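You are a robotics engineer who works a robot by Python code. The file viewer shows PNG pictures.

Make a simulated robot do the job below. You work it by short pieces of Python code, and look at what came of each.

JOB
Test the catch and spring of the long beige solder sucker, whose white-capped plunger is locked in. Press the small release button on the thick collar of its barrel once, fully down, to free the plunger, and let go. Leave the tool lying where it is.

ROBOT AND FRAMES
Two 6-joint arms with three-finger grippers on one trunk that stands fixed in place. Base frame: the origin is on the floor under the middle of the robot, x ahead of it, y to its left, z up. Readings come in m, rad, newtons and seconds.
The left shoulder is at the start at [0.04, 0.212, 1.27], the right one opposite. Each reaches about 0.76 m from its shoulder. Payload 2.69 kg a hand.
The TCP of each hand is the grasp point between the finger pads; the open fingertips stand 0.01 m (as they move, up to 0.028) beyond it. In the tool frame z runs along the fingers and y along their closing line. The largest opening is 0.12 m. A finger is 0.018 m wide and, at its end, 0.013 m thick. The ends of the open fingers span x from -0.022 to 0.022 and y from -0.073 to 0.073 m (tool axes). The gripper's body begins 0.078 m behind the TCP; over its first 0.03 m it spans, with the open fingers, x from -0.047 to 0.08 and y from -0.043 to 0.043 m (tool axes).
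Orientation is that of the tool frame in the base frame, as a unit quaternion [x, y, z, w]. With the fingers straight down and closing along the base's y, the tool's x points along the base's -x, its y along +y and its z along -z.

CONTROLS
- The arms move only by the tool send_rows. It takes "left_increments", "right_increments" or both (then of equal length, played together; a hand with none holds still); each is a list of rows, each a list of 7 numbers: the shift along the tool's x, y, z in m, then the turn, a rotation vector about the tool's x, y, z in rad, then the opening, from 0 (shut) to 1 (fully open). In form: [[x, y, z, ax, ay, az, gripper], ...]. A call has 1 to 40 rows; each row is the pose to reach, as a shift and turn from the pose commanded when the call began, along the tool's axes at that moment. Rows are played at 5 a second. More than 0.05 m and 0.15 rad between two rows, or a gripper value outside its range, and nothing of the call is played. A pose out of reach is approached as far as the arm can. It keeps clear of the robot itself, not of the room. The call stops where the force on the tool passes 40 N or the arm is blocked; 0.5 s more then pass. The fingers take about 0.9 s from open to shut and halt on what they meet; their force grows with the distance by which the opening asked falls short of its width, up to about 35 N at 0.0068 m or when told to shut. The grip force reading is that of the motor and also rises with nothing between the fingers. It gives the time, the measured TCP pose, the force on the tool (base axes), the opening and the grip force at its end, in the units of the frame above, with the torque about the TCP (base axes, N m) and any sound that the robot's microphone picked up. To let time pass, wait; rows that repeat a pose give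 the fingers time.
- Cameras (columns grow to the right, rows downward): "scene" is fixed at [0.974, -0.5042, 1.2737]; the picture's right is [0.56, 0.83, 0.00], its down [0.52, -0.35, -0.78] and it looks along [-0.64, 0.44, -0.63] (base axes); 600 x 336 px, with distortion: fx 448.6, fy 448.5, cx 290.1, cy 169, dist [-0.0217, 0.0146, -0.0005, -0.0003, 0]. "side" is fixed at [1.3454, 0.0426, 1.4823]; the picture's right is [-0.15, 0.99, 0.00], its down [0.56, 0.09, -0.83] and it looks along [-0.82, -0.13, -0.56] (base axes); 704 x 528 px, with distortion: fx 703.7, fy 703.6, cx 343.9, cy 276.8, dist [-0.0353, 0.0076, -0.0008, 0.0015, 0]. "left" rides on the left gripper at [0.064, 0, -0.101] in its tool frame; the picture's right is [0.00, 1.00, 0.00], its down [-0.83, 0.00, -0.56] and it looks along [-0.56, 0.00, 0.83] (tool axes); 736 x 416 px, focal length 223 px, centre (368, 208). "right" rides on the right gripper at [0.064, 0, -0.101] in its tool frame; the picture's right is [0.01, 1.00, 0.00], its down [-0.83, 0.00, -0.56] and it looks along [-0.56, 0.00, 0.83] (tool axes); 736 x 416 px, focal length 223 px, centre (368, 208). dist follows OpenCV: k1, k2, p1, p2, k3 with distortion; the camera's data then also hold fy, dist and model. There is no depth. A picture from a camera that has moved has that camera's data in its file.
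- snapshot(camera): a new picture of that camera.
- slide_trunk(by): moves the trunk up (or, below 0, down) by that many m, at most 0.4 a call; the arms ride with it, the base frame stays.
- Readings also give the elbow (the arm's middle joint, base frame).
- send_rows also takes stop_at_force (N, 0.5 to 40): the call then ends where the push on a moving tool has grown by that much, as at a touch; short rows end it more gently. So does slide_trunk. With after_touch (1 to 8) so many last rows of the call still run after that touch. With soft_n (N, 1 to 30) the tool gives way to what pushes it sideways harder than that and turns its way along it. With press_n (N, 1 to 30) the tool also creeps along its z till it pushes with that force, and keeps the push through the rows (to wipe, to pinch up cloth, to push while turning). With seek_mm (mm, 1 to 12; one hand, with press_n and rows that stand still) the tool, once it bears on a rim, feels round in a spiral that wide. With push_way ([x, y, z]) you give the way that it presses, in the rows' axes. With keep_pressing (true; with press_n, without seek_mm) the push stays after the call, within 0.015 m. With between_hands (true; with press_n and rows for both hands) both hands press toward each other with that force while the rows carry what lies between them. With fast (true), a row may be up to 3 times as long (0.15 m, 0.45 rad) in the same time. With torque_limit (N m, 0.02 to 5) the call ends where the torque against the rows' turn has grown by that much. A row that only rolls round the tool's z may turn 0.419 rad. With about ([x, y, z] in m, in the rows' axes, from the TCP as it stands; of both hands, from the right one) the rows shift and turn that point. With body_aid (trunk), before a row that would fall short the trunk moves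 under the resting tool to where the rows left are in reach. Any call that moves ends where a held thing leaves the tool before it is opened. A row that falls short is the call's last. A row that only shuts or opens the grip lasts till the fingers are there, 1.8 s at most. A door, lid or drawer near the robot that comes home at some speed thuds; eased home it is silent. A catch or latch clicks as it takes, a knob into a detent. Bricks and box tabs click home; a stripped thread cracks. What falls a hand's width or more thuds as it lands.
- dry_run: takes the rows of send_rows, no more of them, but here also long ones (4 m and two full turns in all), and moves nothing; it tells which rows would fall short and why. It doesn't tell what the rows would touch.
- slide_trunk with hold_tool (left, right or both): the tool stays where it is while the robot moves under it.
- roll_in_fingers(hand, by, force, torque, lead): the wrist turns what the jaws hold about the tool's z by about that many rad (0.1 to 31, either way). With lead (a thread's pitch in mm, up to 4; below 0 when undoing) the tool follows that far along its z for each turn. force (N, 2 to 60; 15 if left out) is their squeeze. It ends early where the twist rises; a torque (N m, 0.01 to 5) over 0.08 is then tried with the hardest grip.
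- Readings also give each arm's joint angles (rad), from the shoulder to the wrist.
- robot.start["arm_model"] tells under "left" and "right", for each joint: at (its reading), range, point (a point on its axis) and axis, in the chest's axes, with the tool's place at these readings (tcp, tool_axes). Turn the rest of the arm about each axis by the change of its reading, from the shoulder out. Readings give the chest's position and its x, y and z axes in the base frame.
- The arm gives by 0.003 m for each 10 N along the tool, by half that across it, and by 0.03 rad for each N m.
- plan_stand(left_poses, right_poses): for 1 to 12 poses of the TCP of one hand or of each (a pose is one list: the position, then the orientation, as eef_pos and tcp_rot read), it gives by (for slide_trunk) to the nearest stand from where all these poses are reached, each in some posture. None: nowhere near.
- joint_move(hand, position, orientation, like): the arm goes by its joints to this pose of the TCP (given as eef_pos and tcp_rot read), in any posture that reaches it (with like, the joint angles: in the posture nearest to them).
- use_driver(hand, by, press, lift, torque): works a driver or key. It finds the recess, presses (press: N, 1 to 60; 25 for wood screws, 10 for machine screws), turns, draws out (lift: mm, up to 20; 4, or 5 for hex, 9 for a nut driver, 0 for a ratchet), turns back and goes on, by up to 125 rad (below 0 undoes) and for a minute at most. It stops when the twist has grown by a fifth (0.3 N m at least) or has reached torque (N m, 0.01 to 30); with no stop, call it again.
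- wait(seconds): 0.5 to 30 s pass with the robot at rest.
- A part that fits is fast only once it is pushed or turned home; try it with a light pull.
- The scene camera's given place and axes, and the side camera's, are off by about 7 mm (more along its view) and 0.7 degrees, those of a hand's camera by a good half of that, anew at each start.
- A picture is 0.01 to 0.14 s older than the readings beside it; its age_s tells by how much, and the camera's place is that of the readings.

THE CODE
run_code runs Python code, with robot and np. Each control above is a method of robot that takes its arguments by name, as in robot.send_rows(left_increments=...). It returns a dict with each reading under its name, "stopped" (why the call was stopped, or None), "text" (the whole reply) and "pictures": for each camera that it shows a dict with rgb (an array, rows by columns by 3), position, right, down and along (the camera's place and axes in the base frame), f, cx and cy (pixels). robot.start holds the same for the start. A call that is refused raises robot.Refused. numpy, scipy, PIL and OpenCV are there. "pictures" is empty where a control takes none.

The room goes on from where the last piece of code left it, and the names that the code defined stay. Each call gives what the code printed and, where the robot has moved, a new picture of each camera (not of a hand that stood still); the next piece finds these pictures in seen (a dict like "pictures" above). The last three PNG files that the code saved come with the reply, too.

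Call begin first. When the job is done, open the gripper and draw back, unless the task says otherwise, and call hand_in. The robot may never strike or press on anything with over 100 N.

Request:
begin()

```text
The code runs in /workdir/runs/start0.
time: 0.0
left_eef_pos: [0.4539, 0.2114, 0.8951]
left_tcp_rot: [0.0, 1.0, -0.001, 0.0]
left_contact_force: [0.1, -0.8, 0.5]
left_torque: [0.01, -0.05, -0.01]
left_grip_width: 0.1198
left_grasp_force: 0.0
left_joint angles: [0.586, 0.0, 0.0, 1.414, 0.0, -2.0, 0.0]
left_elbow: [0.2235, 0.2114, 1.0384]
right_eef_pos: [0.2258, -0.3193, 0.8954]
right_tcp_rot: [-0.001, 1.0, 0.0, -0.001]
right_contact_force: [0.9, 0.8, 0.6]
right_torque: [0.03, 0.02, -0.01]
right_grip_width: 0.1198
right_grasp_force: 0.0
right_joint angles: [-0.257, 0.812, 0.0, 2.335, 0.819, -1.854, 0.548]
right_elbow: [0.0148, -0.4229, 1.0657]
trunk travel left (down, up): [-0.396, 0.101]
chest position: [0.0006, -0.0005, 1.2698]
chest axes: [[1.0, 0.0, -0.0002], [0.0, 1.0, 0.0001], [0.0002, -0.0001, 1.0]]
at 0 s; pictures: scene, right, left, side
```

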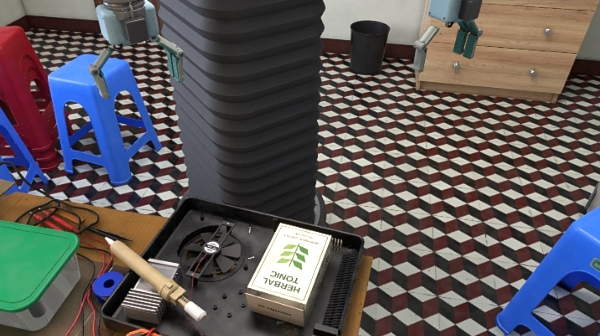

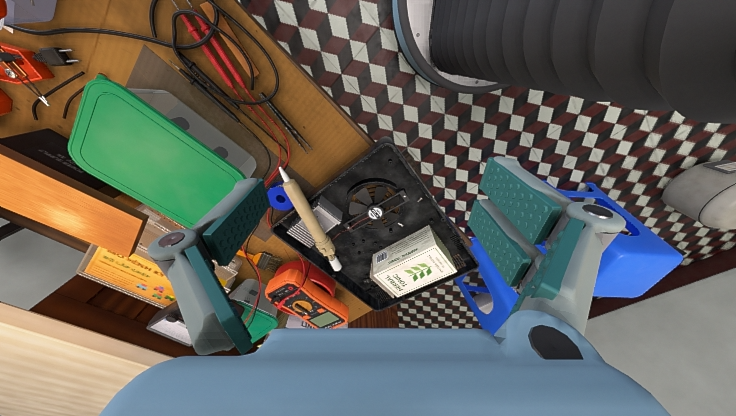

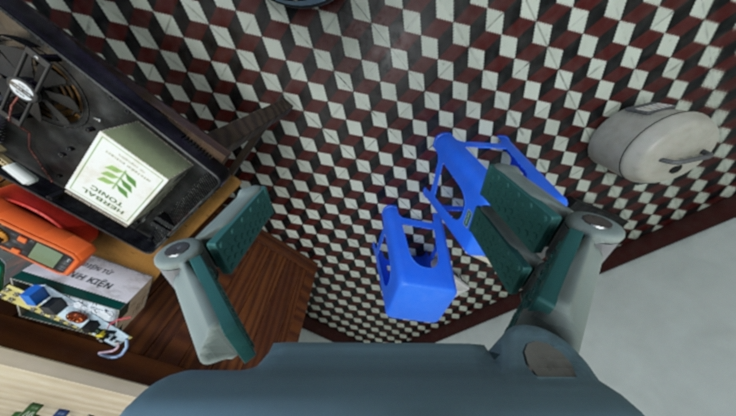

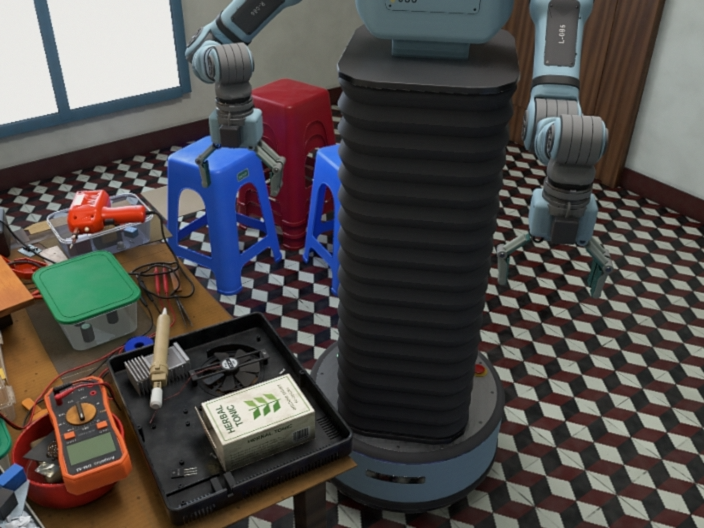

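```python
from PIL import Image
import cv2
print(robot.start.keys())
P=robot.start['pictures']
for k,v in P.items():
    print(k,{a:(b if a!='rgb' else b.shape) for a,b in v.items()})
def crop(pic,box,s,name):
    im=Image.fromarray(pic['rgb']).crop(box)
    im=im.resize((im.width*s,im.height*s),Image.BICUBIC); im.save(name)
crop(P['scene'],(80,216,240,336),6,'a.png')
crop(P['side'],(100,290,240,430),6,'b.png')
crop(P['right'],(250,150,370,290),6,'c.png')
print(robot.start['arm_model'])
```

```text
dict_keys(['stopped', 'text', 'time', 'left_eef_pos', 'left_tcp_rot', 'left_contact_force', 'left_torque', 'left_grip_width', 'left_grasp_force', 'left_joint angles', 'left_elbow', 'right_eef_pos', 'right_tcp_rot', 'right_contact_force', 'right_torque', 'right_grip_width', 'right_grasp_force', 'right_joint angles', 'right_elbow', 'trunk travel left (down, up)', 'chest position', 'chest axes', 'pictures', 'arm_model'])
scene {'position': array([ 0.974 , -0.5042,  1.2737]), 'right': array([0.5628, 0.8266, 0.    ]), 'down': array([ 0.5191, -0.3535, -0.7782]), 'along': array([-0.6432,  0.438 , -0.628 ]), 'f': 448.6, 'cx': 290.1, 'cy': 169.0, 'fy': 448.5, 'dist': array([-0.0217,  0.0146, -0.0005, -0.0003,  0.    ]), 'model': 'radial', 'age_s': 0.08, 'rgb': (336, 600, 3)}
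right {'position': array([ 0.1621, -0.3204,  0.9952]), 'right': array([-0.0066,  1.    , -0.0026]), 'down': array([0.8319, 0.0069, 0.5549]), 'along': array([ 0.5549,  0.0015, -0.8319]), 'f': 222.6, 'cx': 368.0, 'cy': 208.0, 'age_s': 0.024, 'rgb': (416, 736, 3)}
left {'position': array([0.3919, 0.2116, 0.9961]), 'right': array([ 4.5e-03,  1.0e+00, -7.0e-04]), 'down': array([ 0.8315, -0.0034,  0.5555]), 'along': array([ 0.5555, -0.003 , -0.8315]), 'f': 222.6, 'cx': 368.0, 'cy': 208.0, 'age_s': 0.013, 'rgb': (416, 736, 3)}
side {'position': array([1.3454, 0.0426, 1.4823]), 'right': array([-0.1548,  0.9879,  0.    ]), 'down': array([ 0.5563,  0.0872, -0.8264]), 'along': array([-0.8164, -0.128 , -0.5631]), 'f': 703.7, 'cx': 343.9, 'cy': 276.8, 'fy': 703.6, 'dist': array([-0.0353,  0.0076, -0.0008,  0.0015,  0.    ]), 'model': 'radial', 'age_s': 0.051, 'rgb': (528, 704, 3)}
{'left': {'at': [0.58713, 0.0, 0.0, 1.41372, 0.0, -2.00085, 0.0], 'range': [[-1.15192, 2.96706], [-0.40143, 2.56563], [0.0, 0.0], [0.03491, 2.51327], [-2.86234, 2.86234], [-2.00713, 2.00713], [-3.00197, 3.00197]], 'point': [[0.0398, 0.1475, 0.0001], [0.0398, 0.2122, 0.0001], [0.0885, 0.2122, -0.0731], [0.2253, 0.2122, -0.2286], [0.3064, 0.2122, -0.2219], [0.454, 0.2122, -0.1541], [0.454, 0.2122, -0.2091]], 'axis': [[0.0, -1.0, 0.0001], [0.8324, 0.0001, 0.5541], [0.0, 0.0, 0.0], [0.0, -1.0, 0.0001], [-0.9089, 0.0, -0.417], [0.0, -1.0, 0.0], [-0.0002, 0.0, 1.0]], 'slides': [False, False, False, False, False, False, False], 'tcp': [0.454, 0.2122, -0.3745], 'tool_axes': [[-1.0, 0.0, -0.0002], [0.0, 1.0, 0.0], [0.0002, 0.0, -1.0]]}, 'right': {'at': [-0.25674, 0.81088, 0.0, 2.33525, 0.81804, -1.85354, 0.54873], 'range': [[-1.15192, 2.96706], [-0.40143, 2.56563], [0.0, 0.0], [0.03491, 2.51327], [-2.86234, 2.86234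], [-2.00713, 2.00713], [-3.00197, 3.00197]], 'point': [[0.0398, -0.1473, 0.0001], [0.0398, -0.2119, 0.0001], [0.0244, -0.2757, -0.0585], [0.0154, -0.4244, -0.2022], [0.0931, -0.4006, -0.1992], [0.2261, -0.3191, -0.154], [0.2261, -0.3191, -0.209]], 'axis': [[0.0, -1.0, 0.0001], [-0.9673, 0.0, 0.2537], [0.0, 0.0, 0.0], [0.1839, -0.6888, 0.7012], [0.8191, 0.5017, 0.278], [0.5222, -0.8528, 0.0003], [-0.0007, -0.0008, -1.0]], 'slides': [False, False, False, False, False, False, False], 'tcp': [0.226, -0.3193, -0.3744], 'tool_axes': [[-1.0, -0.0008, 0.0007], [-0.0008, 1.0, -0.0008], [-0.0007, -0.0008, -1.0]]}}
at 0 s; pictures: a.png, b.png, c.png
```

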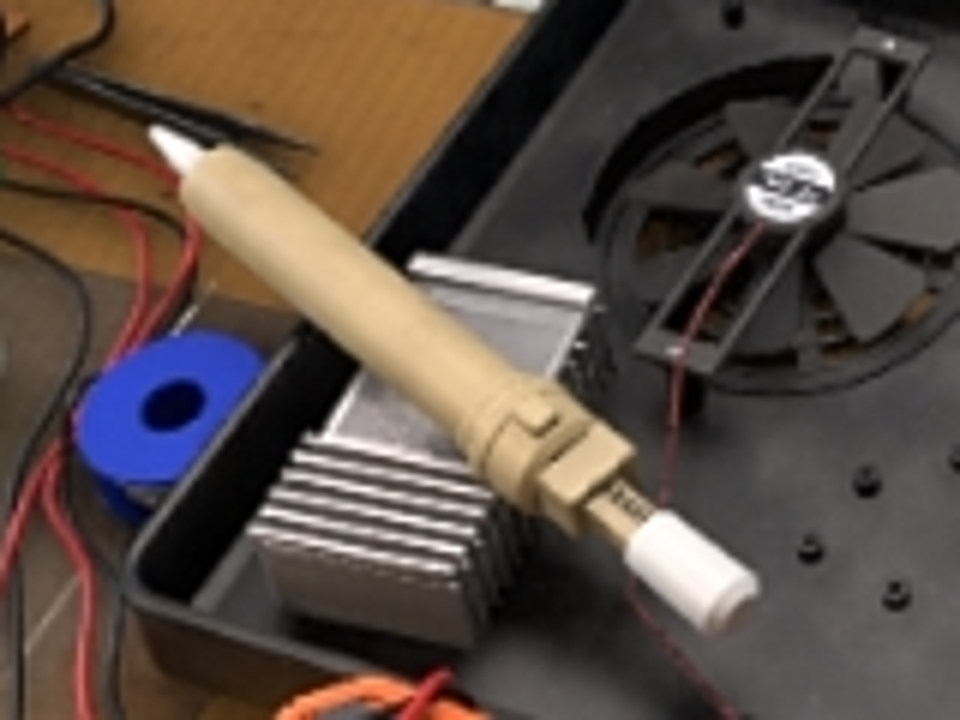

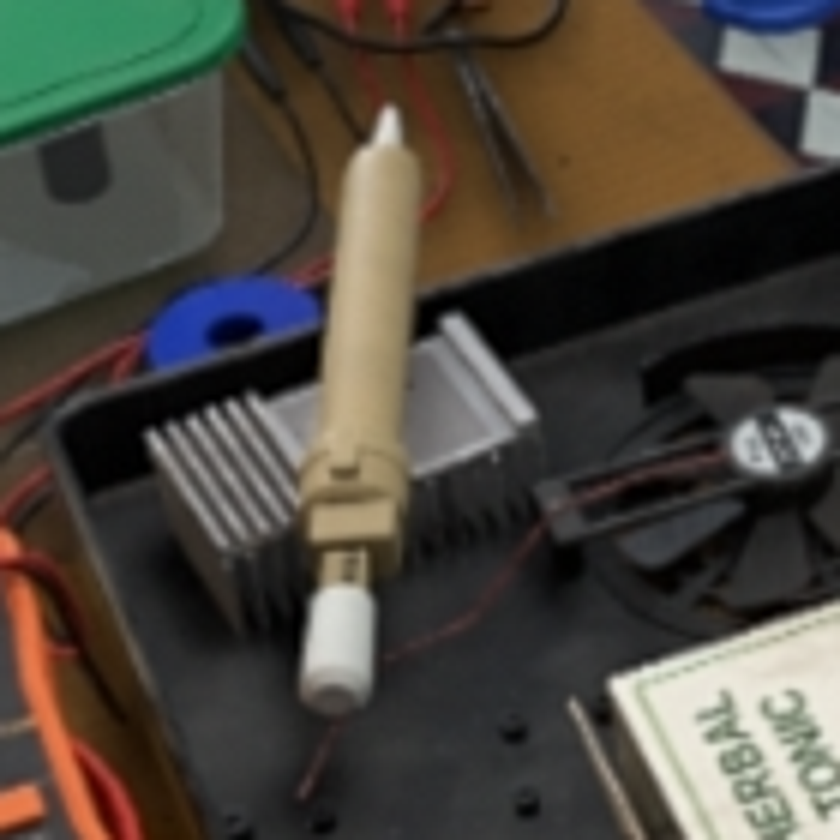

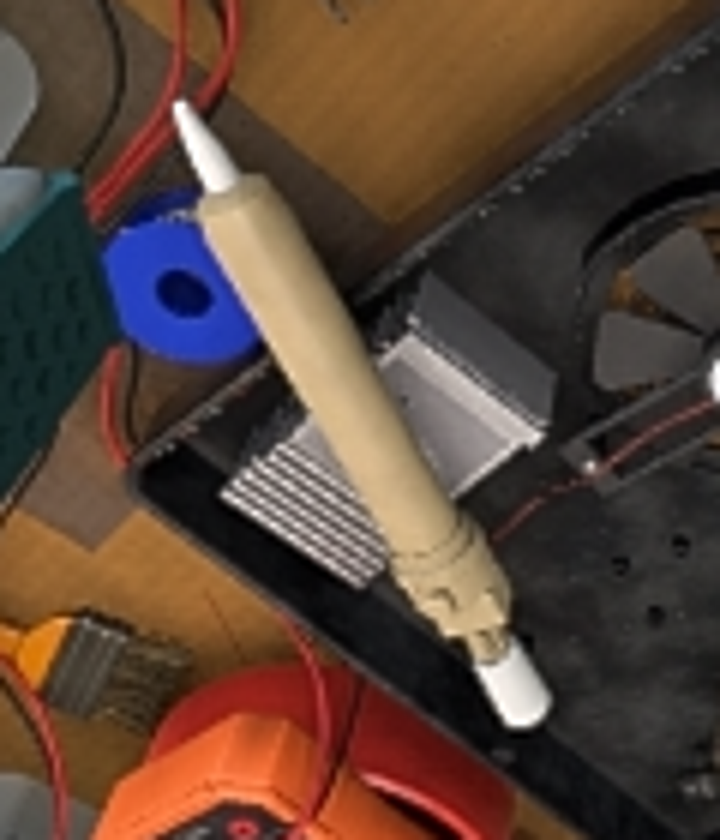

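```python
from scipy.spatial.transform import Rotation as R
np.set_printoptions(precision=4,suppress=True)
def ray(pic,u,v):
    f=pic['f'];fy=pic.get('fy',f)
    if 'dist' in pic:
        K=np.array([[f,0,pic['cx']],[0,fy,pic['cy']],[0,0,1]])
        x,y=cv2.undistortPoints(np.array([[[u,v]]],float),K,np.array(pic['dist'],float))[0,0]
    else:
        x=(u-pic['cx'])/f;y=(v-pic['cy'])/fy
    d=x*np.array(pic['right'])+y*np.array(pic['down'])+np.array(pic['along'])
    return np.array(pic['position']),d/np.linalg.norm(d)
def proj(pic,p):
    d=np.array(p)-pic['position']
    c=np.array([d@pic['right'],d@pic['down'],d@pic['along']])
    f=pic['f'];fy=pic.get('fy',f)
    K=np.array([[f,0,pic['cx']],[0,fy,pic['cy']],[0,0,1]])
    return cv2.projectPoints(c.reshape(1,3),np.zeros(3),np.zeros(3),K,np.array(pic.get('dist',np.zeros(5)),float))[0][0,0]
def tri(rays):
    A=np.zeros((3,3));b=np.zeros(3)
    for o,d in rays:
        M=np.eye(3)-np.outer(d,d);A+=M;b+=M@o
    p=np.linalg.solve(A,b)
    return p,[round(float(np.linalg.norm(np.cross(p-o,d))),4) for o,d in rays]
def c2(box,s,x,y): return (box[0]+x/s-0.5,box[1]+y/s-0.5)
pts={'tip':[(152,130),(391,105),(180,102)],'btn':[(535,412),(345,462),(440,597)],'cap':[(738,610),(335,697),(527,718)],
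'hs1':[(592,288),(535,415),(545,430)],'hs2':[(415,255),(452,315),(412,320)],'hs3':[(460,570),(222,552),(362,587)],'hs4':[(250,530),(148,432),(222,495)],
'fan':[(790,187),(778,440),(755,372)]}
for n,(a,b,c) in pts.items():
    rs=[ray(P['scene'],*c2((80,216),6,*a)),ray(P['side'],*c2((100,290),6,*b)),ray(P['right'],*c2((250,150),6,*c))]
    print(n,tri(rs),tri(rs[:2]))
```

```text
tip (array([ 0.3106, -0.4704,  0.6551]), [0.0022, 0.0064, 0.0051]) (array([ 0.3232, -0.47  ,  0.6668]), [0.002, 0.002])
btn (array([ 0.4868, -0.4156,  0.6648]), [0.0015, 0.0059, 0.0046]) (array([ 0.4967, -0.4159,  0.6761]), [0.0003, 0.0003])
cap (array([ 0.564 , -0.3927,  0.6496]), [0.0006, 0.0044, 0.004]) (array([ 0.5695, -0.3936,  0.6571]), [0.0002, 0.0002])
hs1 (array([ 0.4333, -0.3797,  0.6408]), [0.0018, 0.0062, 0.0053]) (array([ 0.4438, -0.381 ,  0.6519]), [0.0009, 0.0009])
hs2 (array([ 0.3913, -0.4198,  0.6401]), [0.0023, 0.0077, 0.006]) (array([ 0.4064, -0.42  ,  0.6553]), [0.0005, 0.0005])
hs3 (array([ 0.5053, -0.4496,  0.6412]), [0.0021, 0.0062, 0.0044]) (array([ 0.5162, -0.4489,  0.6545]), [0.0005, 0.0005])
hs4 (array([ 0.4613, -0.4919,  0.6423]), [0.0016, 0.006, 0.0047]) (array([ 0.4724, -0.4907,  0.6552]), [0.0004, 0.0004])
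fan (array([ 0.4183, -0.3093,  0.6276]), [0.0028, 0.0062, 0.0049]) (array([ 0.4294, -0.3113,  0.6387]), [0.0013, 0.0013])
at 0 s; pictures: none, as the robot has not moved
```

```python
def qdown(yaw,tilt=0):
    # yaw about base z ; tilt about tool y
    return (R.from_euler('z',yaw)*R.from_quat([0,1,0,0])*R.from_euler('y',tilt)).as_quat()
yaw=np.arctan2(0.293,0.956);print(yaw)
for y in [0,yaw,yaw-np.pi/2,yaw+np.pi/2]:
    poses=[list([0.487,-0.416,z])+list(qdown(y)) for z in (0.66,0.72,0.80)]
    r=robot.plan_stand(right_poses=poses);print(y,r['text'])
for y in [0,-np.pi/2+yaw,yaw]:
    poses=[list([0.39,-0.445,z])+list(qdown(y)) for z in (0.65,0.72)]
    r=robot.plan_stand(left_poses=poses);print('L',y,r['text'])
# table corner
print(tri([ray(P['scene'],372,258),ray(P['side'],357,464)]))
print(tri([ray(P['scene'],332,237),ray(P['side'],290,374)]))
```

```text
0.29739599085694335
0 by: None
0.29739599085694335 by: None
-1.273400335937953 by: None
1.86819231765184 by: None
L 0 by: None
L -1.273400335937953 by: None
L 0.29739599085694335 by: None
(array([ 0.5944, -0.0554,  0.6001]), [0.0033, 0.0033])
(array([ 0.5917, -0.1664,  0.7524]), [0.0216, 0.0216])
at 0 s; pictures: scene, side
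```

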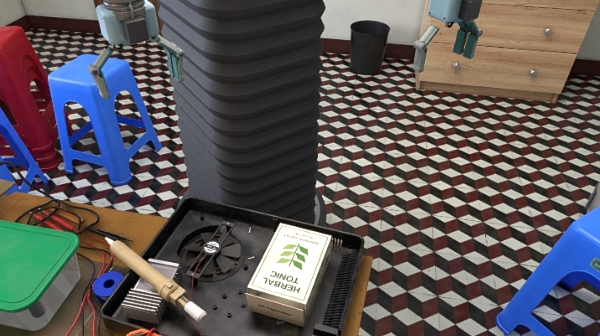

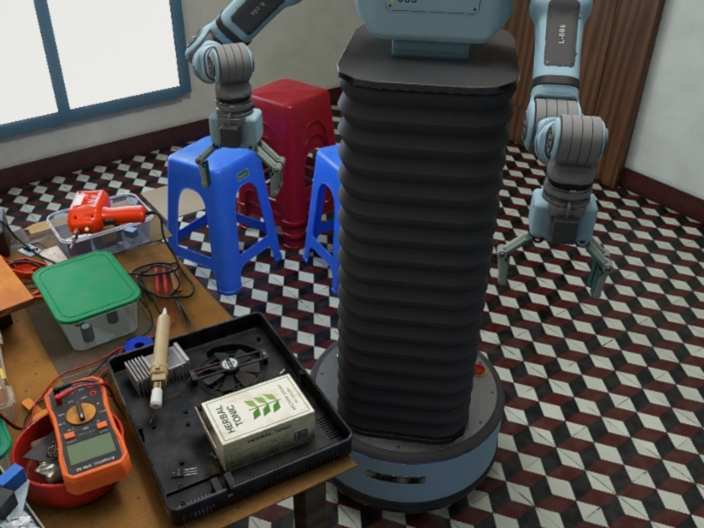

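```python
for z in (0.66,0.70,0.74,0.78,0.82):
    for t in (0,0.3,-0.3):
        r=robot.plan_stand(right_poses=[list([0.487,-0.416,z])+list(qdown(yaw,t))]);print(z,t,r['text'], R.from_quat(qdown(yaw,t)).as_matrix()[:,2])
from scipy.optimize import least_squares
AM=robot.start['arm_model']
def fk(side,q):
    m=AM[side];Rm=np.eye(3);t=np.zeros(3);pp=[]
    for i in range(7):
        pp.append(Rm@np.array(m['point'][i])+t)
        a=np.array(m['axis'][i],float)
        if np.linalg.norm(a)<0.5: continue
        Ri=R.from_rotvec(a/np.linalg.norm(a)*(q[i]-m['at'][i])).as_matrix();p=np.array(m['point'][i])
        t=t+Rm@(p-Ri@p);Rm=Rm@Ri
    return Rm@np.array(m['tcp'])+t,Rm@np.array(m['tool_axes']).T,pp
def ik(side,p,Rt,cz,q0=None):
    m=AM[side];idx=[0,1,3,4,5,6];rg=np.array(m['range'])[idx]
    def full(x):
        q=np.zeros(7);q[idx]=x;return q
    def res(x):
        a,b,_=fk(side,full(x));return np.r_[a+[0.0006,-0.0005,cz]-p,0.2*R.from_matrix(b@Rt.T).as_rotvec()]
    x0=np.clip(np.array(q0 if q0 is not None else m['at'])[idx],rg[:,0]+1e-3,rg[:,1]-1e-3)
    s=least_squares(res,x0,bounds=(rg[:,0],rg[:,1]))
    return full(s.x),np.linalg.norm(s.fun)
for cz in (1.1,1.05,1.0,0.95,0.9):
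    for z in (0.66,0.72,0.78):
        q,e=ik('right',np.array([0.487,-0.416,z]),R.from_quat(qdown(yaw)).as_matrix(),cz);print(cz,z,q.round(2),round(e,4))
```

```text
0.66 0 by: -0.3 [ 0.  0. -1.]
0.66 0.3 by: None [-0.2825 -0.0866 -0.9553]
0.66 -0.3 by: -0.3 [ 0.2825  0.0866 -0.9553]
0.7 0 by: -0.3 [ 0.  0. -1.]
0.7 0.3 by: None [-0.2825 -0.0866 -0.9553]
0.7 -0.3 by: -0.3 [ 0.2825  0.0866 -0.9553]
0.74 0 by: -0.2 [ 0.  0. -1.]
0.74 0.3 by: None [-0.2825 -0.0866 -0.9553]
0.74 -0.3 by: -0.3 [ 0.2825  0.0866 -0.9553]
0.78 0 by: -0.2 [ 0.  0. -1.]
0.78 0.3 by: None [-0.2825 -0.0866 -0.9553]
0.78 -0.3 by: -0.3 [ 0.2825  0.0866 -0.9553]
0.82 0 by: -0.1 [ 0.  0. -1.]
0.82 0.3 by: None [-0.2825 -0.0866 -0.9553]
0.82 -0.3 by: -0.2 [ 0.2825  0.0866 -0.9553]
1.1 0.66 [ 1.01  0.39  0.    0.21  0.21 -1.25 -0.7 ] 0.002
1.1 0.72 [ 0.86  0.43  0.    0.74  0.28 -1.65 -0.61] 0.0
1.1 0.78 [ 0.89  0.46  0.    0.93  0.3  -1.86 -0.58] 0.0
1.05 0.66 [ 0.87  0.42  0.    0.7   0.27 -1.61 -0.62] 0.0
1.05 0.72 [ 0.88  0.46  0.    0.91  0.29 -1.83 -0.58] 0.0
1.05 0.78 [ 0.96  0.48  0.    1.01  0.29 -2.01 -0.57] 0.0
1.0 0.66 [ 0.87  0.45  0.    0.88  0.29 -1.8  -0.59] 0.0
1.0 0.72 [ 0.94  0.47  0.    1.    0.3  -1.98 -0.57] 0.0
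1.0 0.78 [ 1.19  0.46  0.    0.75  0.19 -2.01 -0.65] 0.0188
0.95 0.66 [ 0.93  0.47  0.    0.98  0.3  -1.95 -0.57] 0.0
0.95 0.72 [ 1.14  0.46  0.    0.81  0.22 -2.01 -0.63] 0.0161
0.95 0.78 [ 1.43  0.44  0.    0.49  0.06 -2.01 -0.71] 0.0252
0.9 0.66 [ 1.08  0.47  0.    0.87  0.24 -2.01 -0.62] 0.0128
0.9 0.72 [ 1.39  0.44  0.    0.53  0.09 -2.01 -0.7 ] 0.0247
0.9 0.78 [ 1.63  0.42  0.    0.3  -0.03 -2.01 -0.73] 0.0229
at 0 s; pictures: scene, side
```

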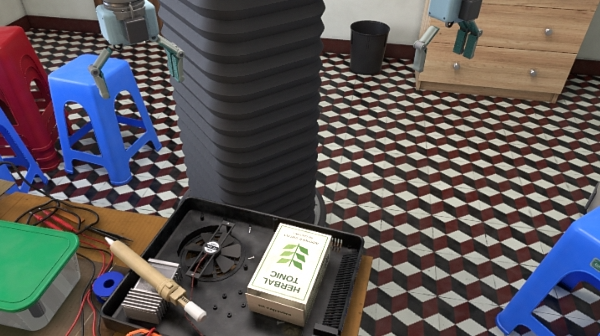

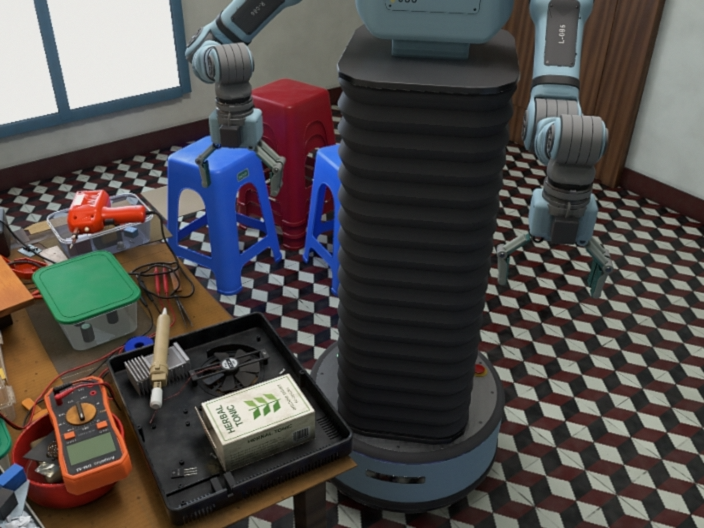

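```python
last=robot.start
def pose(side='right'):
    return np.array(last[side+'_eef_pos']),R.from_quat(last[side+'_tcp_rot'])
def mkrows(p,q,g,side='right',step=0.025,rstep=0.08,hold=0):
    p0,R0=pose(side);R1=R.from_quat(q) if q is not None else R0
    d=R0.inv().apply(np.array(p)-p0);rv=(R0.inv()*R1).as_rotvec()
    n=int(max(1,np.ceil(np.linalg.norm(d)/step),np.ceil(np.linalg.norm(rv)/rstep)))
    rows=[list(d*(i/n))+list(rv*(i/n))+[g] for i in range(1,n+1)]
    return [[float(x) for x in r] for r in rows+[rows[-1]]*hold]
def show(r,side='right'):
    print('t',r['time'],'stopped',r['stopped'],'pos',r[side+'_eef_pos'],'rot',r[side+'_tcp_rot'],'F',r[side+'_contact_force'],'T',r[side+'_torque'],'w',r[side+'_grip_width'],'q',r[side+'_joint angles'],'chest',r['chest position'])
def go(p,q,g,side='right',step=0.025,rstep=0.08,hold=0,**kw):
    global last
    rows=mkrows(p,q,g,side,step,rstep,hold)
    last=robot.send_rows(**{side+'_increments':rows},**kw);show(last,side);return last
rows=mkrows([0.487,-0.416,0.96],qdown(yaw),1)
print(robot.dry_run(right_increments=rows)['text'])
```

```text
right hand would fall short: row 5, 6, 7, 8, 9, 10, 11 (row 5: joint 5 at its end (1 is at the shoulder); short by 0.013 m and 0.017 rad; another posture of the arm reaches the last pose; with body_aid the robot looks for a place from which the rows are in reach)
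at 0 s; pictures: scene, side
```

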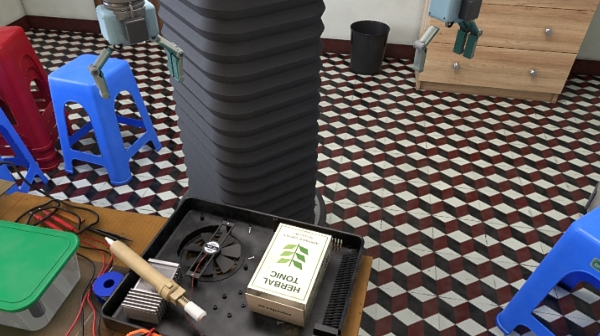

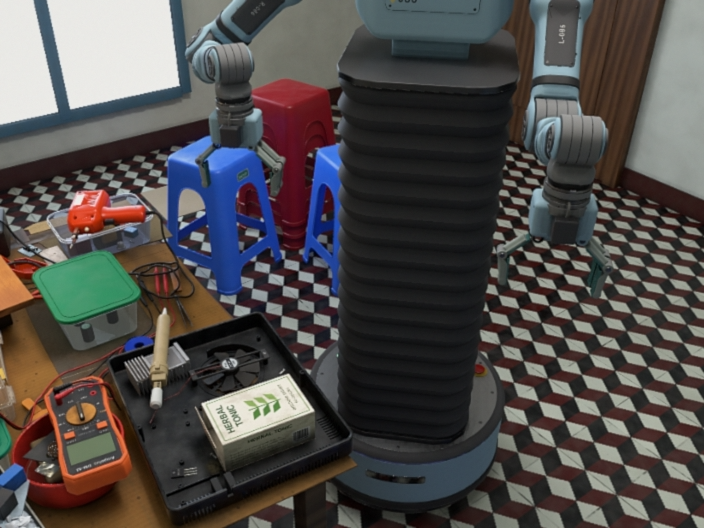

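```python
for s in np.linspace(0,1,6):
    p=np.array([0.2258,-0.3193,0.895])*(1-s)+s*np.array([0.46,-0.424,0.885])
    q,e=ik('right',p,R.from_quat(qdown(yaw*s)).as_matrix(),1.27);print(p,q.round(2),round(e,4))
rows=mkrows([0.46,-0.424,0.885],qdown(yaw),1)
t=robot.dry_run(right_increments=rows)['text'];print(t)
if 'short' not in t:
    go([0.46,-0.424,0.885],qdown(yaw),1)
```

```text
[ 0.2258 -0.3193  0.895 ] [-0.26  0.81  0.    2.34  0.82 -1.85  0.55] 0.0
[ 0.2726 -0.3402  0.893 ] [-0.08  0.75  0.    2.14  0.8  -1.9   0.34] 0.0
[ 0.3195 -0.3612  0.891 ] [ 0.1   0.67  0.    1.92  0.73 -1.94  0.11] 0.0
[ 0.3663 -0.3821  0.889 ] [ 0.28  0.61  0.    1.67  0.62 -1.93 -0.12] 0.0
[ 0.4132 -0.4031  0.887 ] [ 0.48  0.54  0.    1.36  0.5  -1.87 -0.35] 0.0
[ 0.46  -0.424  0.885] [ 0.72  0.49  0.    0.96  0.36 -1.73 -0.57] 0.0
every row is in reach
t 2.7 stopped None pos [0.4592, -0.4243, 0.8848] rot [-0.148, 0.989, 0.004, -0.001] F [-0.1, 0.7, 0.7] T [-0.01, 0.02, 0.01] w 0.1198 q [0.717, 0.492, 0.0, 0.96, 0.375, -1.733, -0.572] chest [0.0, -0.0001, 1.269]
at 3 s; pictures: scene, right, side
```

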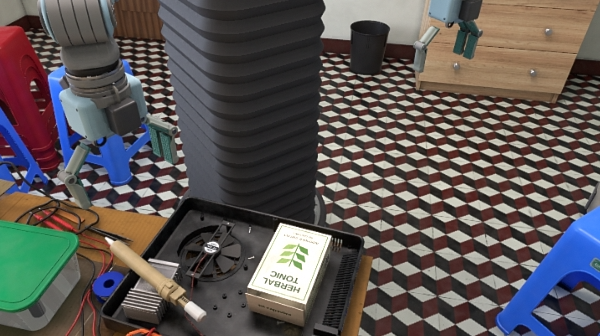

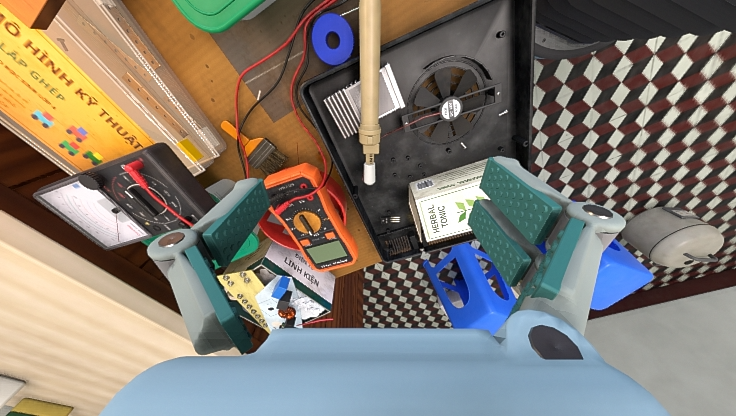

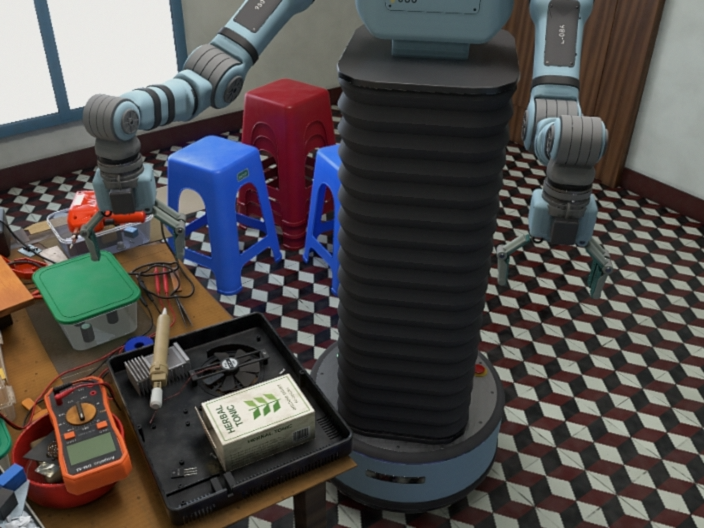

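```python
V=[seen['right']]
go([0.487,-0.416,0.96],qdown(yaw),1)
last=robot.slide_trunk(by=-0.15);show(last)
V.append(robot.snapshot(camera='right')['pictures']['right'])
```

```text
t 3.9 stopped None pos [0.4884, -0.4168, 0.96] rot [-0.147, 0.989, -0.004, -0.001] F [0.1, 0.0, 0.2] T [-0.01, 0.02, 0.01] w 0.1198 q [0.904, 0.461, 0.0, 0.948, 0.288, -1.888, -0.574] chest [-0.0004, 0.0003, 1.269]
t 6.2 stopped None pos [0.4886, -0.4154, 0.811] rot [-0.147, 0.989, -0.004, 0.0] F [0.3, 0.4, -0.3] T [0.03, -0.02, -0.01] w 0.1198 q [0.908, 0.459, 0.0, 0.935, 0.286, -1.88, -0.576] chest [-0.0002, -0.0003, 1.1231]
at 6 s; pictures: scene, right, left, side
```

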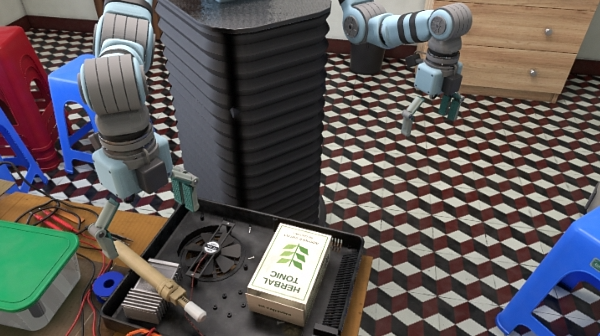

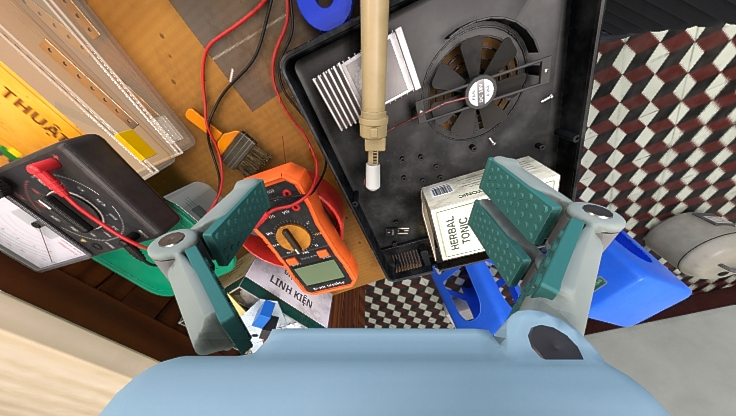

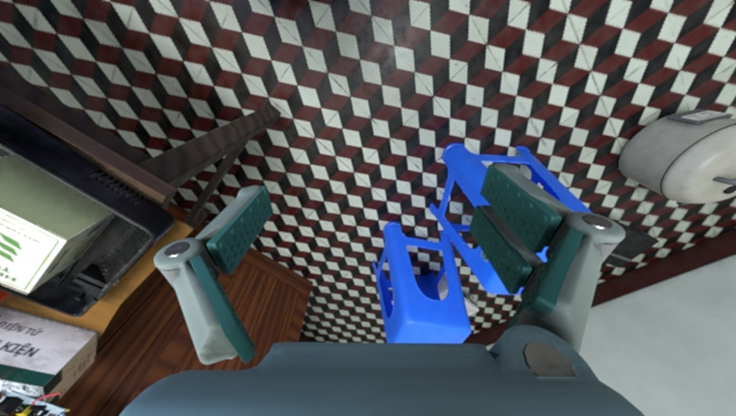

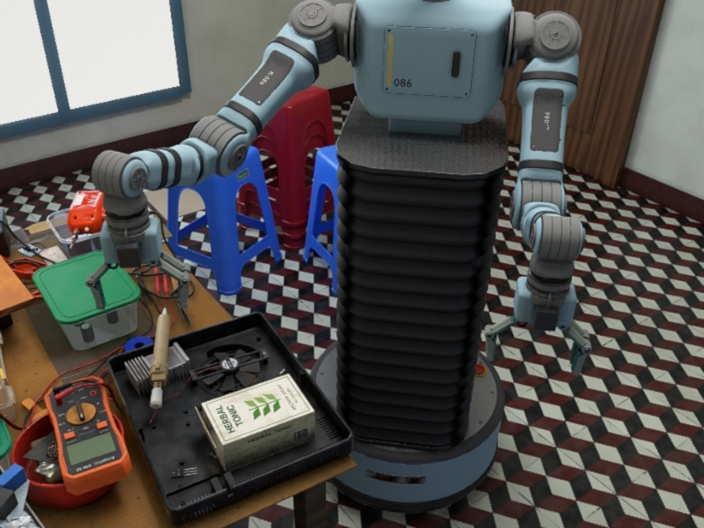

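```python
last=robot.slide_trunk(by=-0.075);show(last)
V.append(robot.snapshot(camera='right')['pictures']['right'])
go([0.487,-0.416,0.705],qdown(yaw),1,step=0.01,stop_at_force=4)
V.append(robot.snapshot(camera='right')['pictures']['right'])
crop(V[-1],(280,40,460,260),5,'a.png')
```

```text
t 7.7 stopped None pos [0.4881, -0.4158, 0.7353] rot [-0.147, 0.989, -0.004, 0.0] F [-0.1, -0.1, 0.0] T [-0.02, -0.02, -0.05] w 0.1198 q [0.906, 0.459, 0.0, 0.937, 0.286, -1.88, -0.576] chest [-0.0005, 0.0009, 1.0486]
t 9.6 stopped None pos [0.4867, -0.415, 0.7043] rot [-0.147, 0.989, -0.004, 0.0] F [0.6, 1.1, -0.7] T [0.01, 0.01, -0.01] w 0.1198 q [0.873, 0.447, 0.0, 0.874, 0.283, -1.785, -0.583] chest [-0.0003, 0.0007, 1.0486]
at 10 s; pictures: scene, right, left, side, a.png
```

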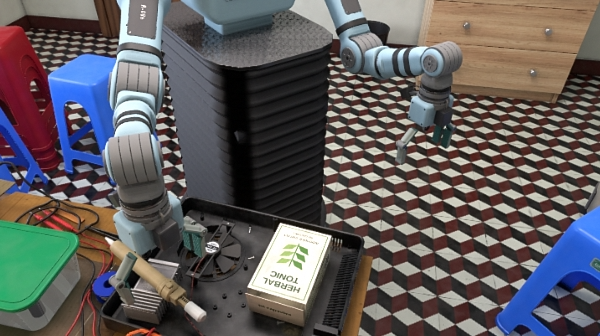

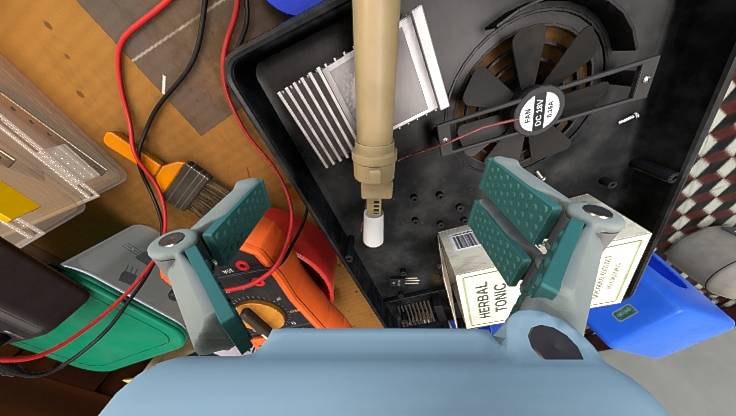

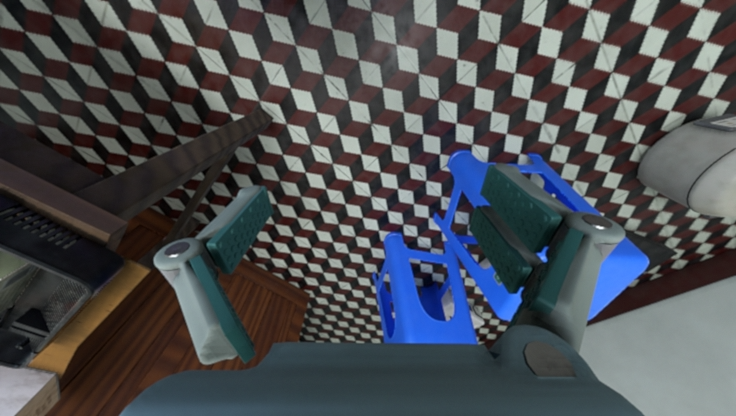

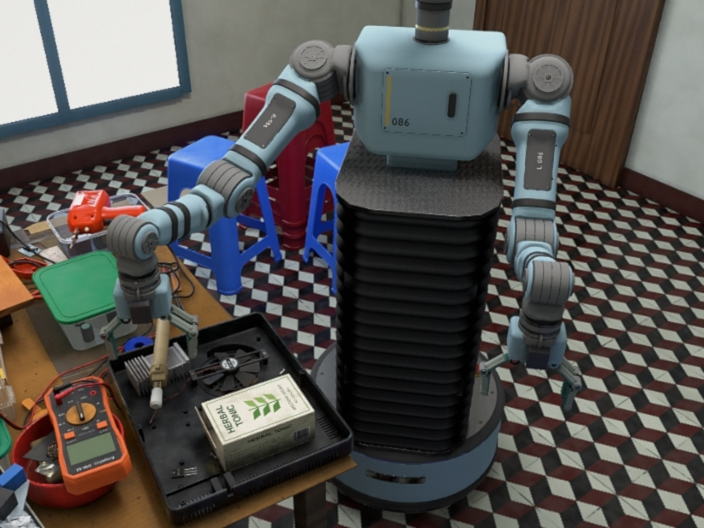

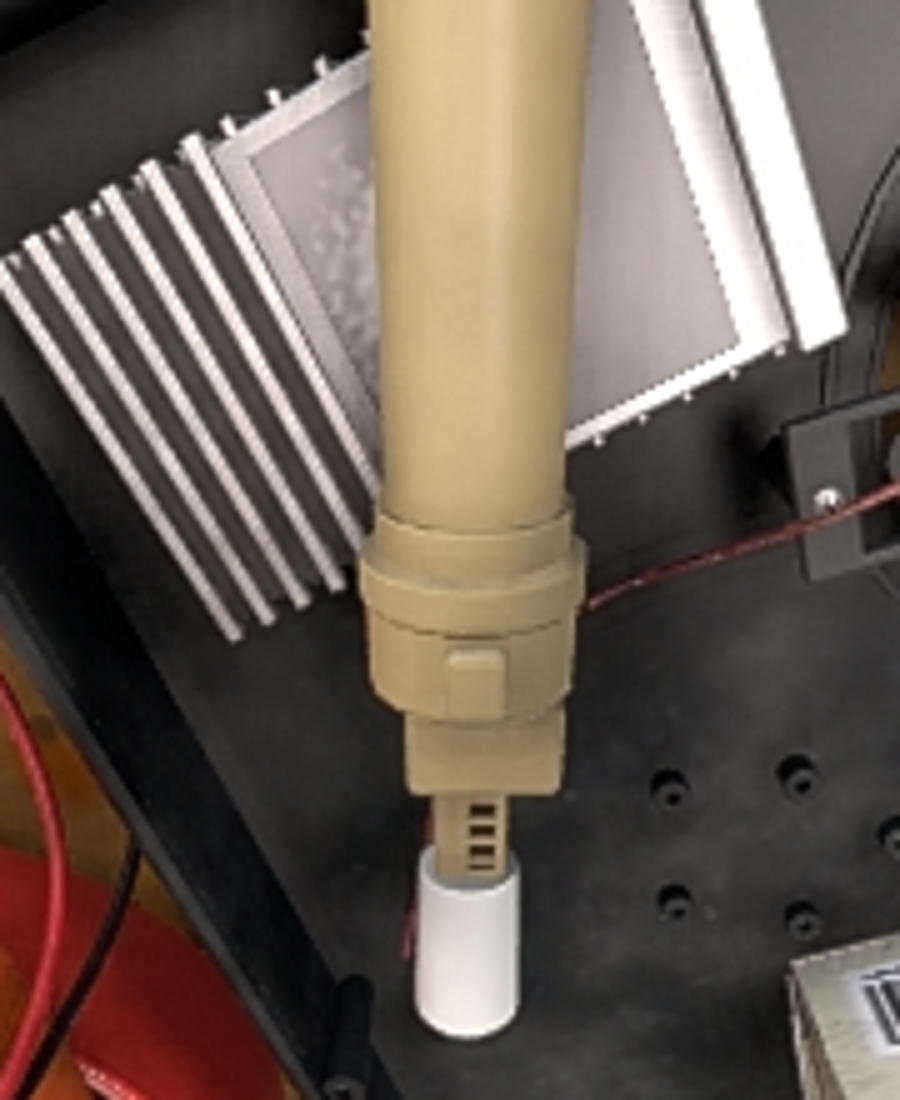

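```python
ax=np.array([np.cos(yaw),np.sin(yaw),0]);lat=np.array([-np.sin(yaw),np.cos(yaw),0]);B=np.array([0.487,-0.413,0.666])
def snap(): 
    V.append(robot.snapshot(camera='right')['pictures']['right']);return V[-1]
def cropat(pic,p,hw,s,name):
    u,v=proj(pic,p);box=(int(u)-hw,int(v)-hw,int(u)+hw,int(v)+hw);crop(pic,box,s,name);print(name,box,s);return box
go(B+0.05*ax+[0,0,0.04],qdown(yaw),1,step=0.012,stop_at_force=4);snap();cropat(V[-1],B,60,8,'a.png')
go(B+[0,0,0.055],qdown(yaw),1,step=0.012)
go(B+[0,0,0.055],qdown(yaw-np.pi/2),1,rstep=0.12)
go(B+0.04*lat+[0,0,0.04],qdown(yaw-np.pi/2),1,step=0.012,stop_at_force=4);snap();cropat(V[-1],B,60,8,'b.png')
```

```text
t 11.8 stopped None pos [0.5267, -0.4009, 0.7066] rot [-0.149, 0.989, 0.0, 0.0] F [-0.1, -0.1, 0.1] T [0.02, 0.02, 0.02] w 0.1198 q [1.215, 0.361, 0.0, 0.237, 0.126, -1.475, -0.653] chest [0.0001, -0.0006, 1.0446]
a.png (307, 46, 427, 166) 8
t 12.9 stopped None pos [0.4851, -0.4132, 0.719] rot [-0.148, 0.989, 0.001, 0.005] F [0.0, -0.2, 0.1] T [-0.01, -0.01, -0.01] w 0.1198 q [0.866, 0.461, 0.0, 0.956, 0.312, -1.855, -0.567] chest [-0.0, -0.0009, 1.0448]
t 16.3 stopped None pos [0.4889, -0.4137, 0.723] rot [0.593, 0.805, -0.002, -0.003] F [-0.3, 0.1, 0.5] T [0.02, 0.0, -0.02] w 0.1198 q [0.902, 0.45, 0.0, 0.902, 0.283, -1.852, 0.988] chest [0.0002, -0.0007, 1.0448]
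t 18.5 stopped None pos [0.4738, -0.3747, 0.706] rot [0.593, 0.805, 0.002, -0.002] F [0.2, -0.8, 0.1] T [0.0, 0.01, 0.03] w 0.1198 q [0.759, 0.4, 0.0, 1.14, 0.312, -1.927, 1.098] chest [0.0003, -0.0006, 1.0448]
b.png (309, 159, 429, 279) 8
at 19 s; pictures: scene, right, side, a.png, b.png
```

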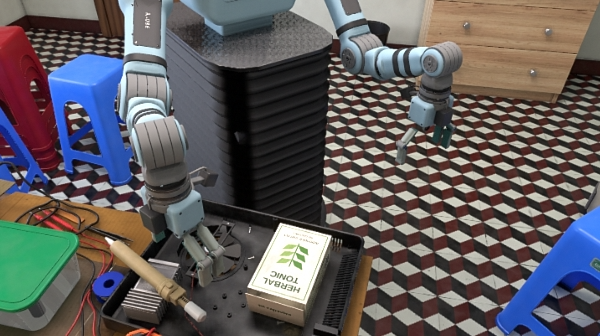

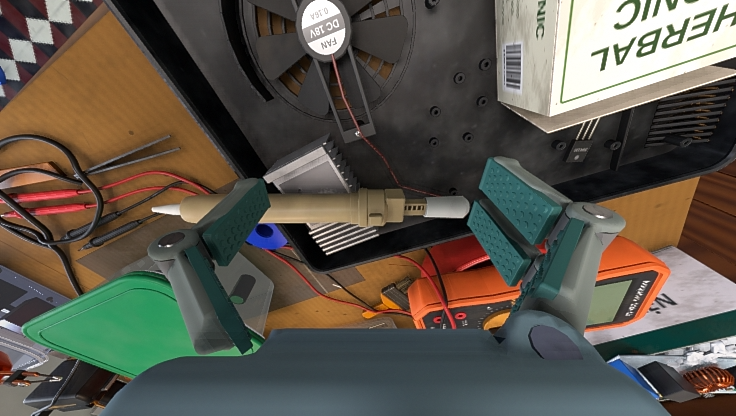

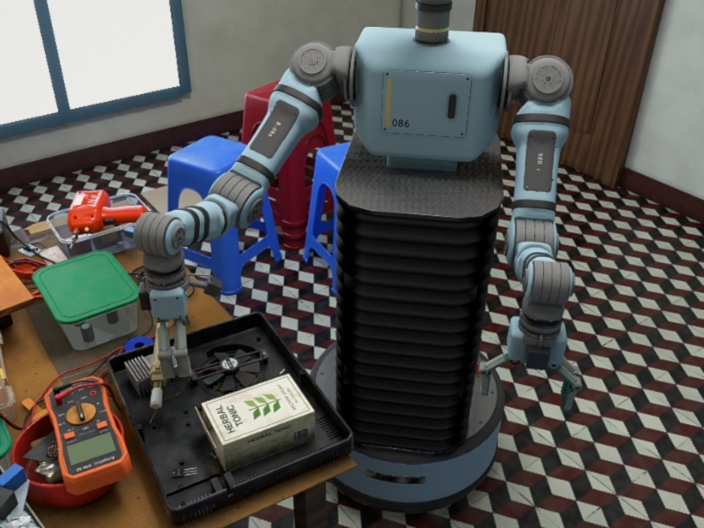

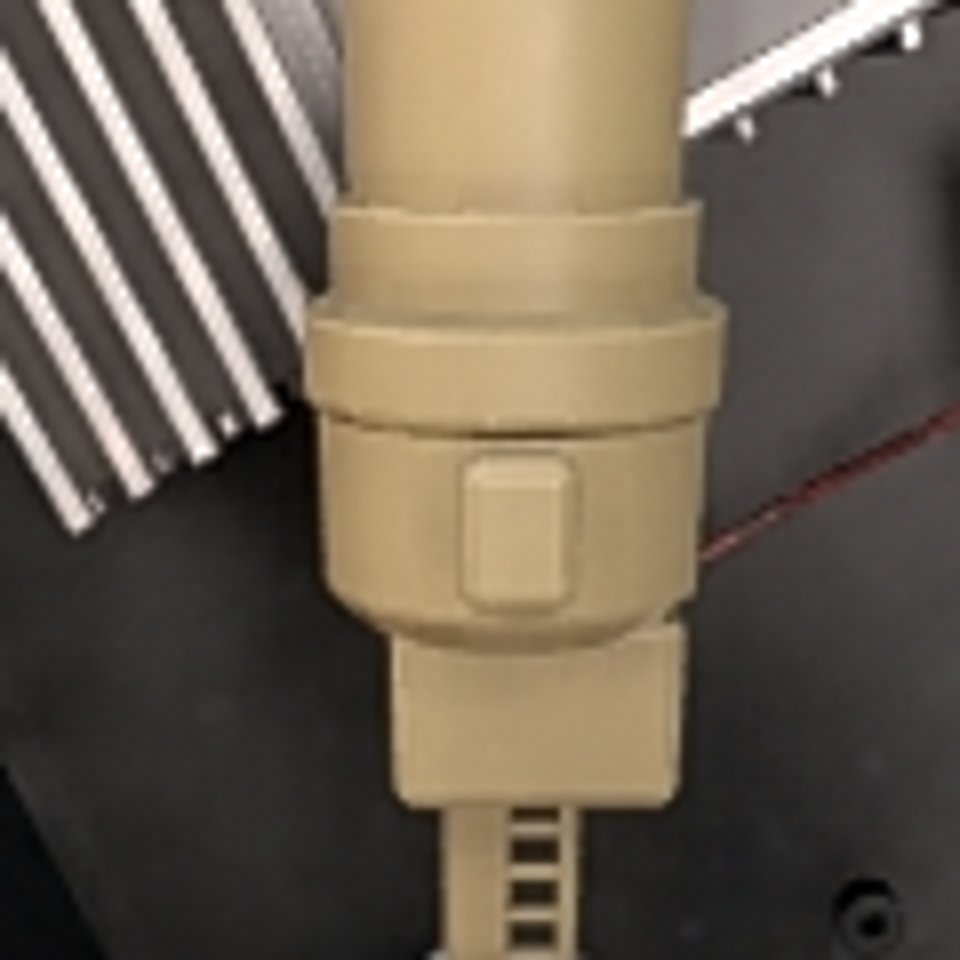

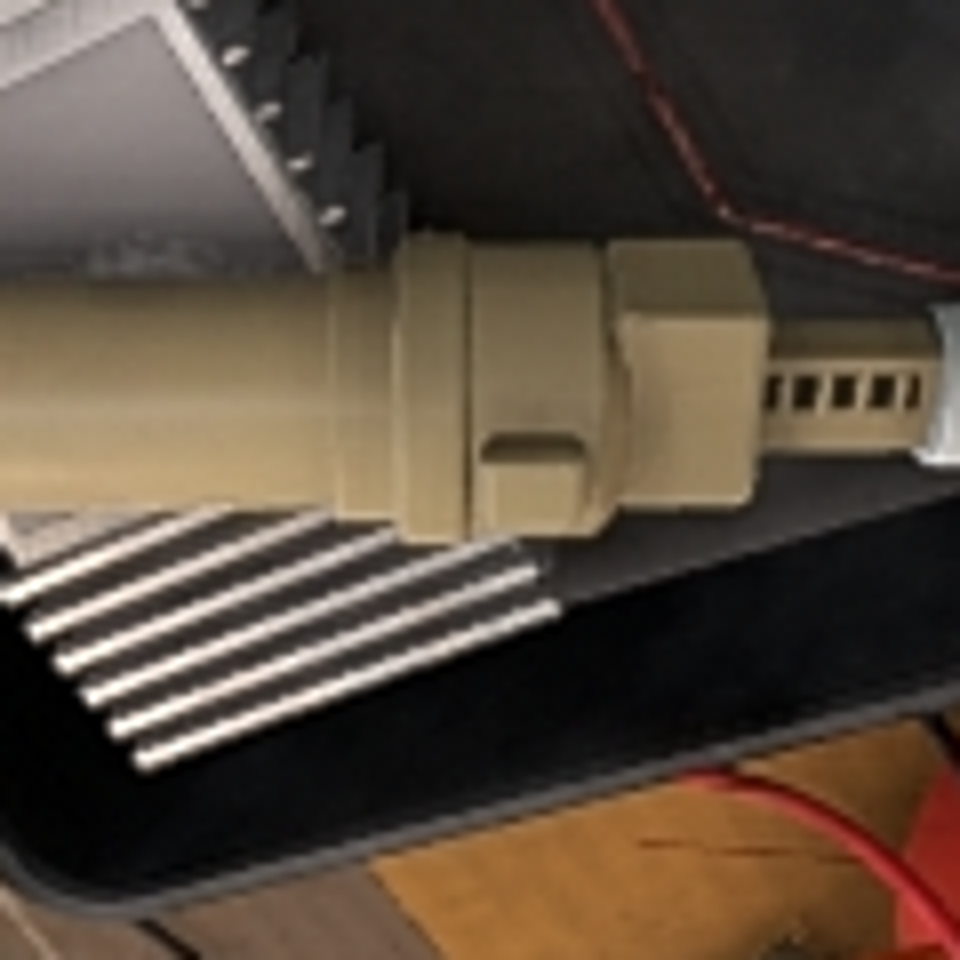

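```python
go(B+[0,0,0.06],qdown(yaw-np.pi/2),1,step=0.012)
go(B+[0,0,0.06],qdown(yaw),1,rstep=0.12)
go(B+[0,0,0.06],qdown(yaw+np.pi/2),1,rstep=0.12)
go(B-0.03*lat+[0,0,0.04],qdown(yaw+np.pi/2),1,step=0.012,stop_at_force=4);snap();cropat(V[-1],B,60,8,'a.png')
cropat(V[3],B,60,8,'b.png');cropat(V[2],B,60,8,'c.png')
```

```text
t 19.8 stopped None pos [0.488, -0.4112, 0.7272] rot [0.597, 0.803, -0.001, -0.001] F [-0.3, -0.1, 0.4] T [-0.03, -0.03, -0.03] w 0.1198 q [0.897, 0.452, 0.0, 0.934, 0.288, -1.871, 1.0] chest [0.0002, -0.0008, 1.0448]
t 22.9 stopped None pos [0.4858, -0.414, 0.7258] rot [-0.149, 0.989, -0.001, 0.0] F [0.1, -0.2, 0.3] T [0.03, 0.02, 0.0] w 0.1198 q [0.887, 0.457, 0.0, 0.939, 0.295, -1.864, -0.576] chest [0.0002, -0.0007, 1.0448]
t 26.2 stopped None pos [0.4879, -0.4144, 0.7243] rot [0.804, -0.595, -0.002, -0.002] F [-0.2, -0.4, 0.2] T [0.03, 0.0, 0.0] w 0.1198 q [0.894, 0.457, 0.0, 0.923, 0.297, -1.857, -2.15] chest [0.0002, -0.0007, 1.0448]
t 27.9 stopped None pos [0.4953, -0.4413, 0.7067] rot [0.804, -0.595, 0.003, 0.001] F [0.2, -1.0, -0.7] T [0.03, 0.01, -0.01] w 0.1198 q [0.988, 0.473, 0.0, 0.653, 0.251, -1.686, -2.241] chest [0.0002, -0.0008, 1.0448]
a.png (306, 145, 426, 265) 8
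b.png (311, 112, 431, 232) 8
c.png (312, 96, 432, 216) 8
at 28 s; pictures: scene, right, side, a.png, b.png, c.png
```

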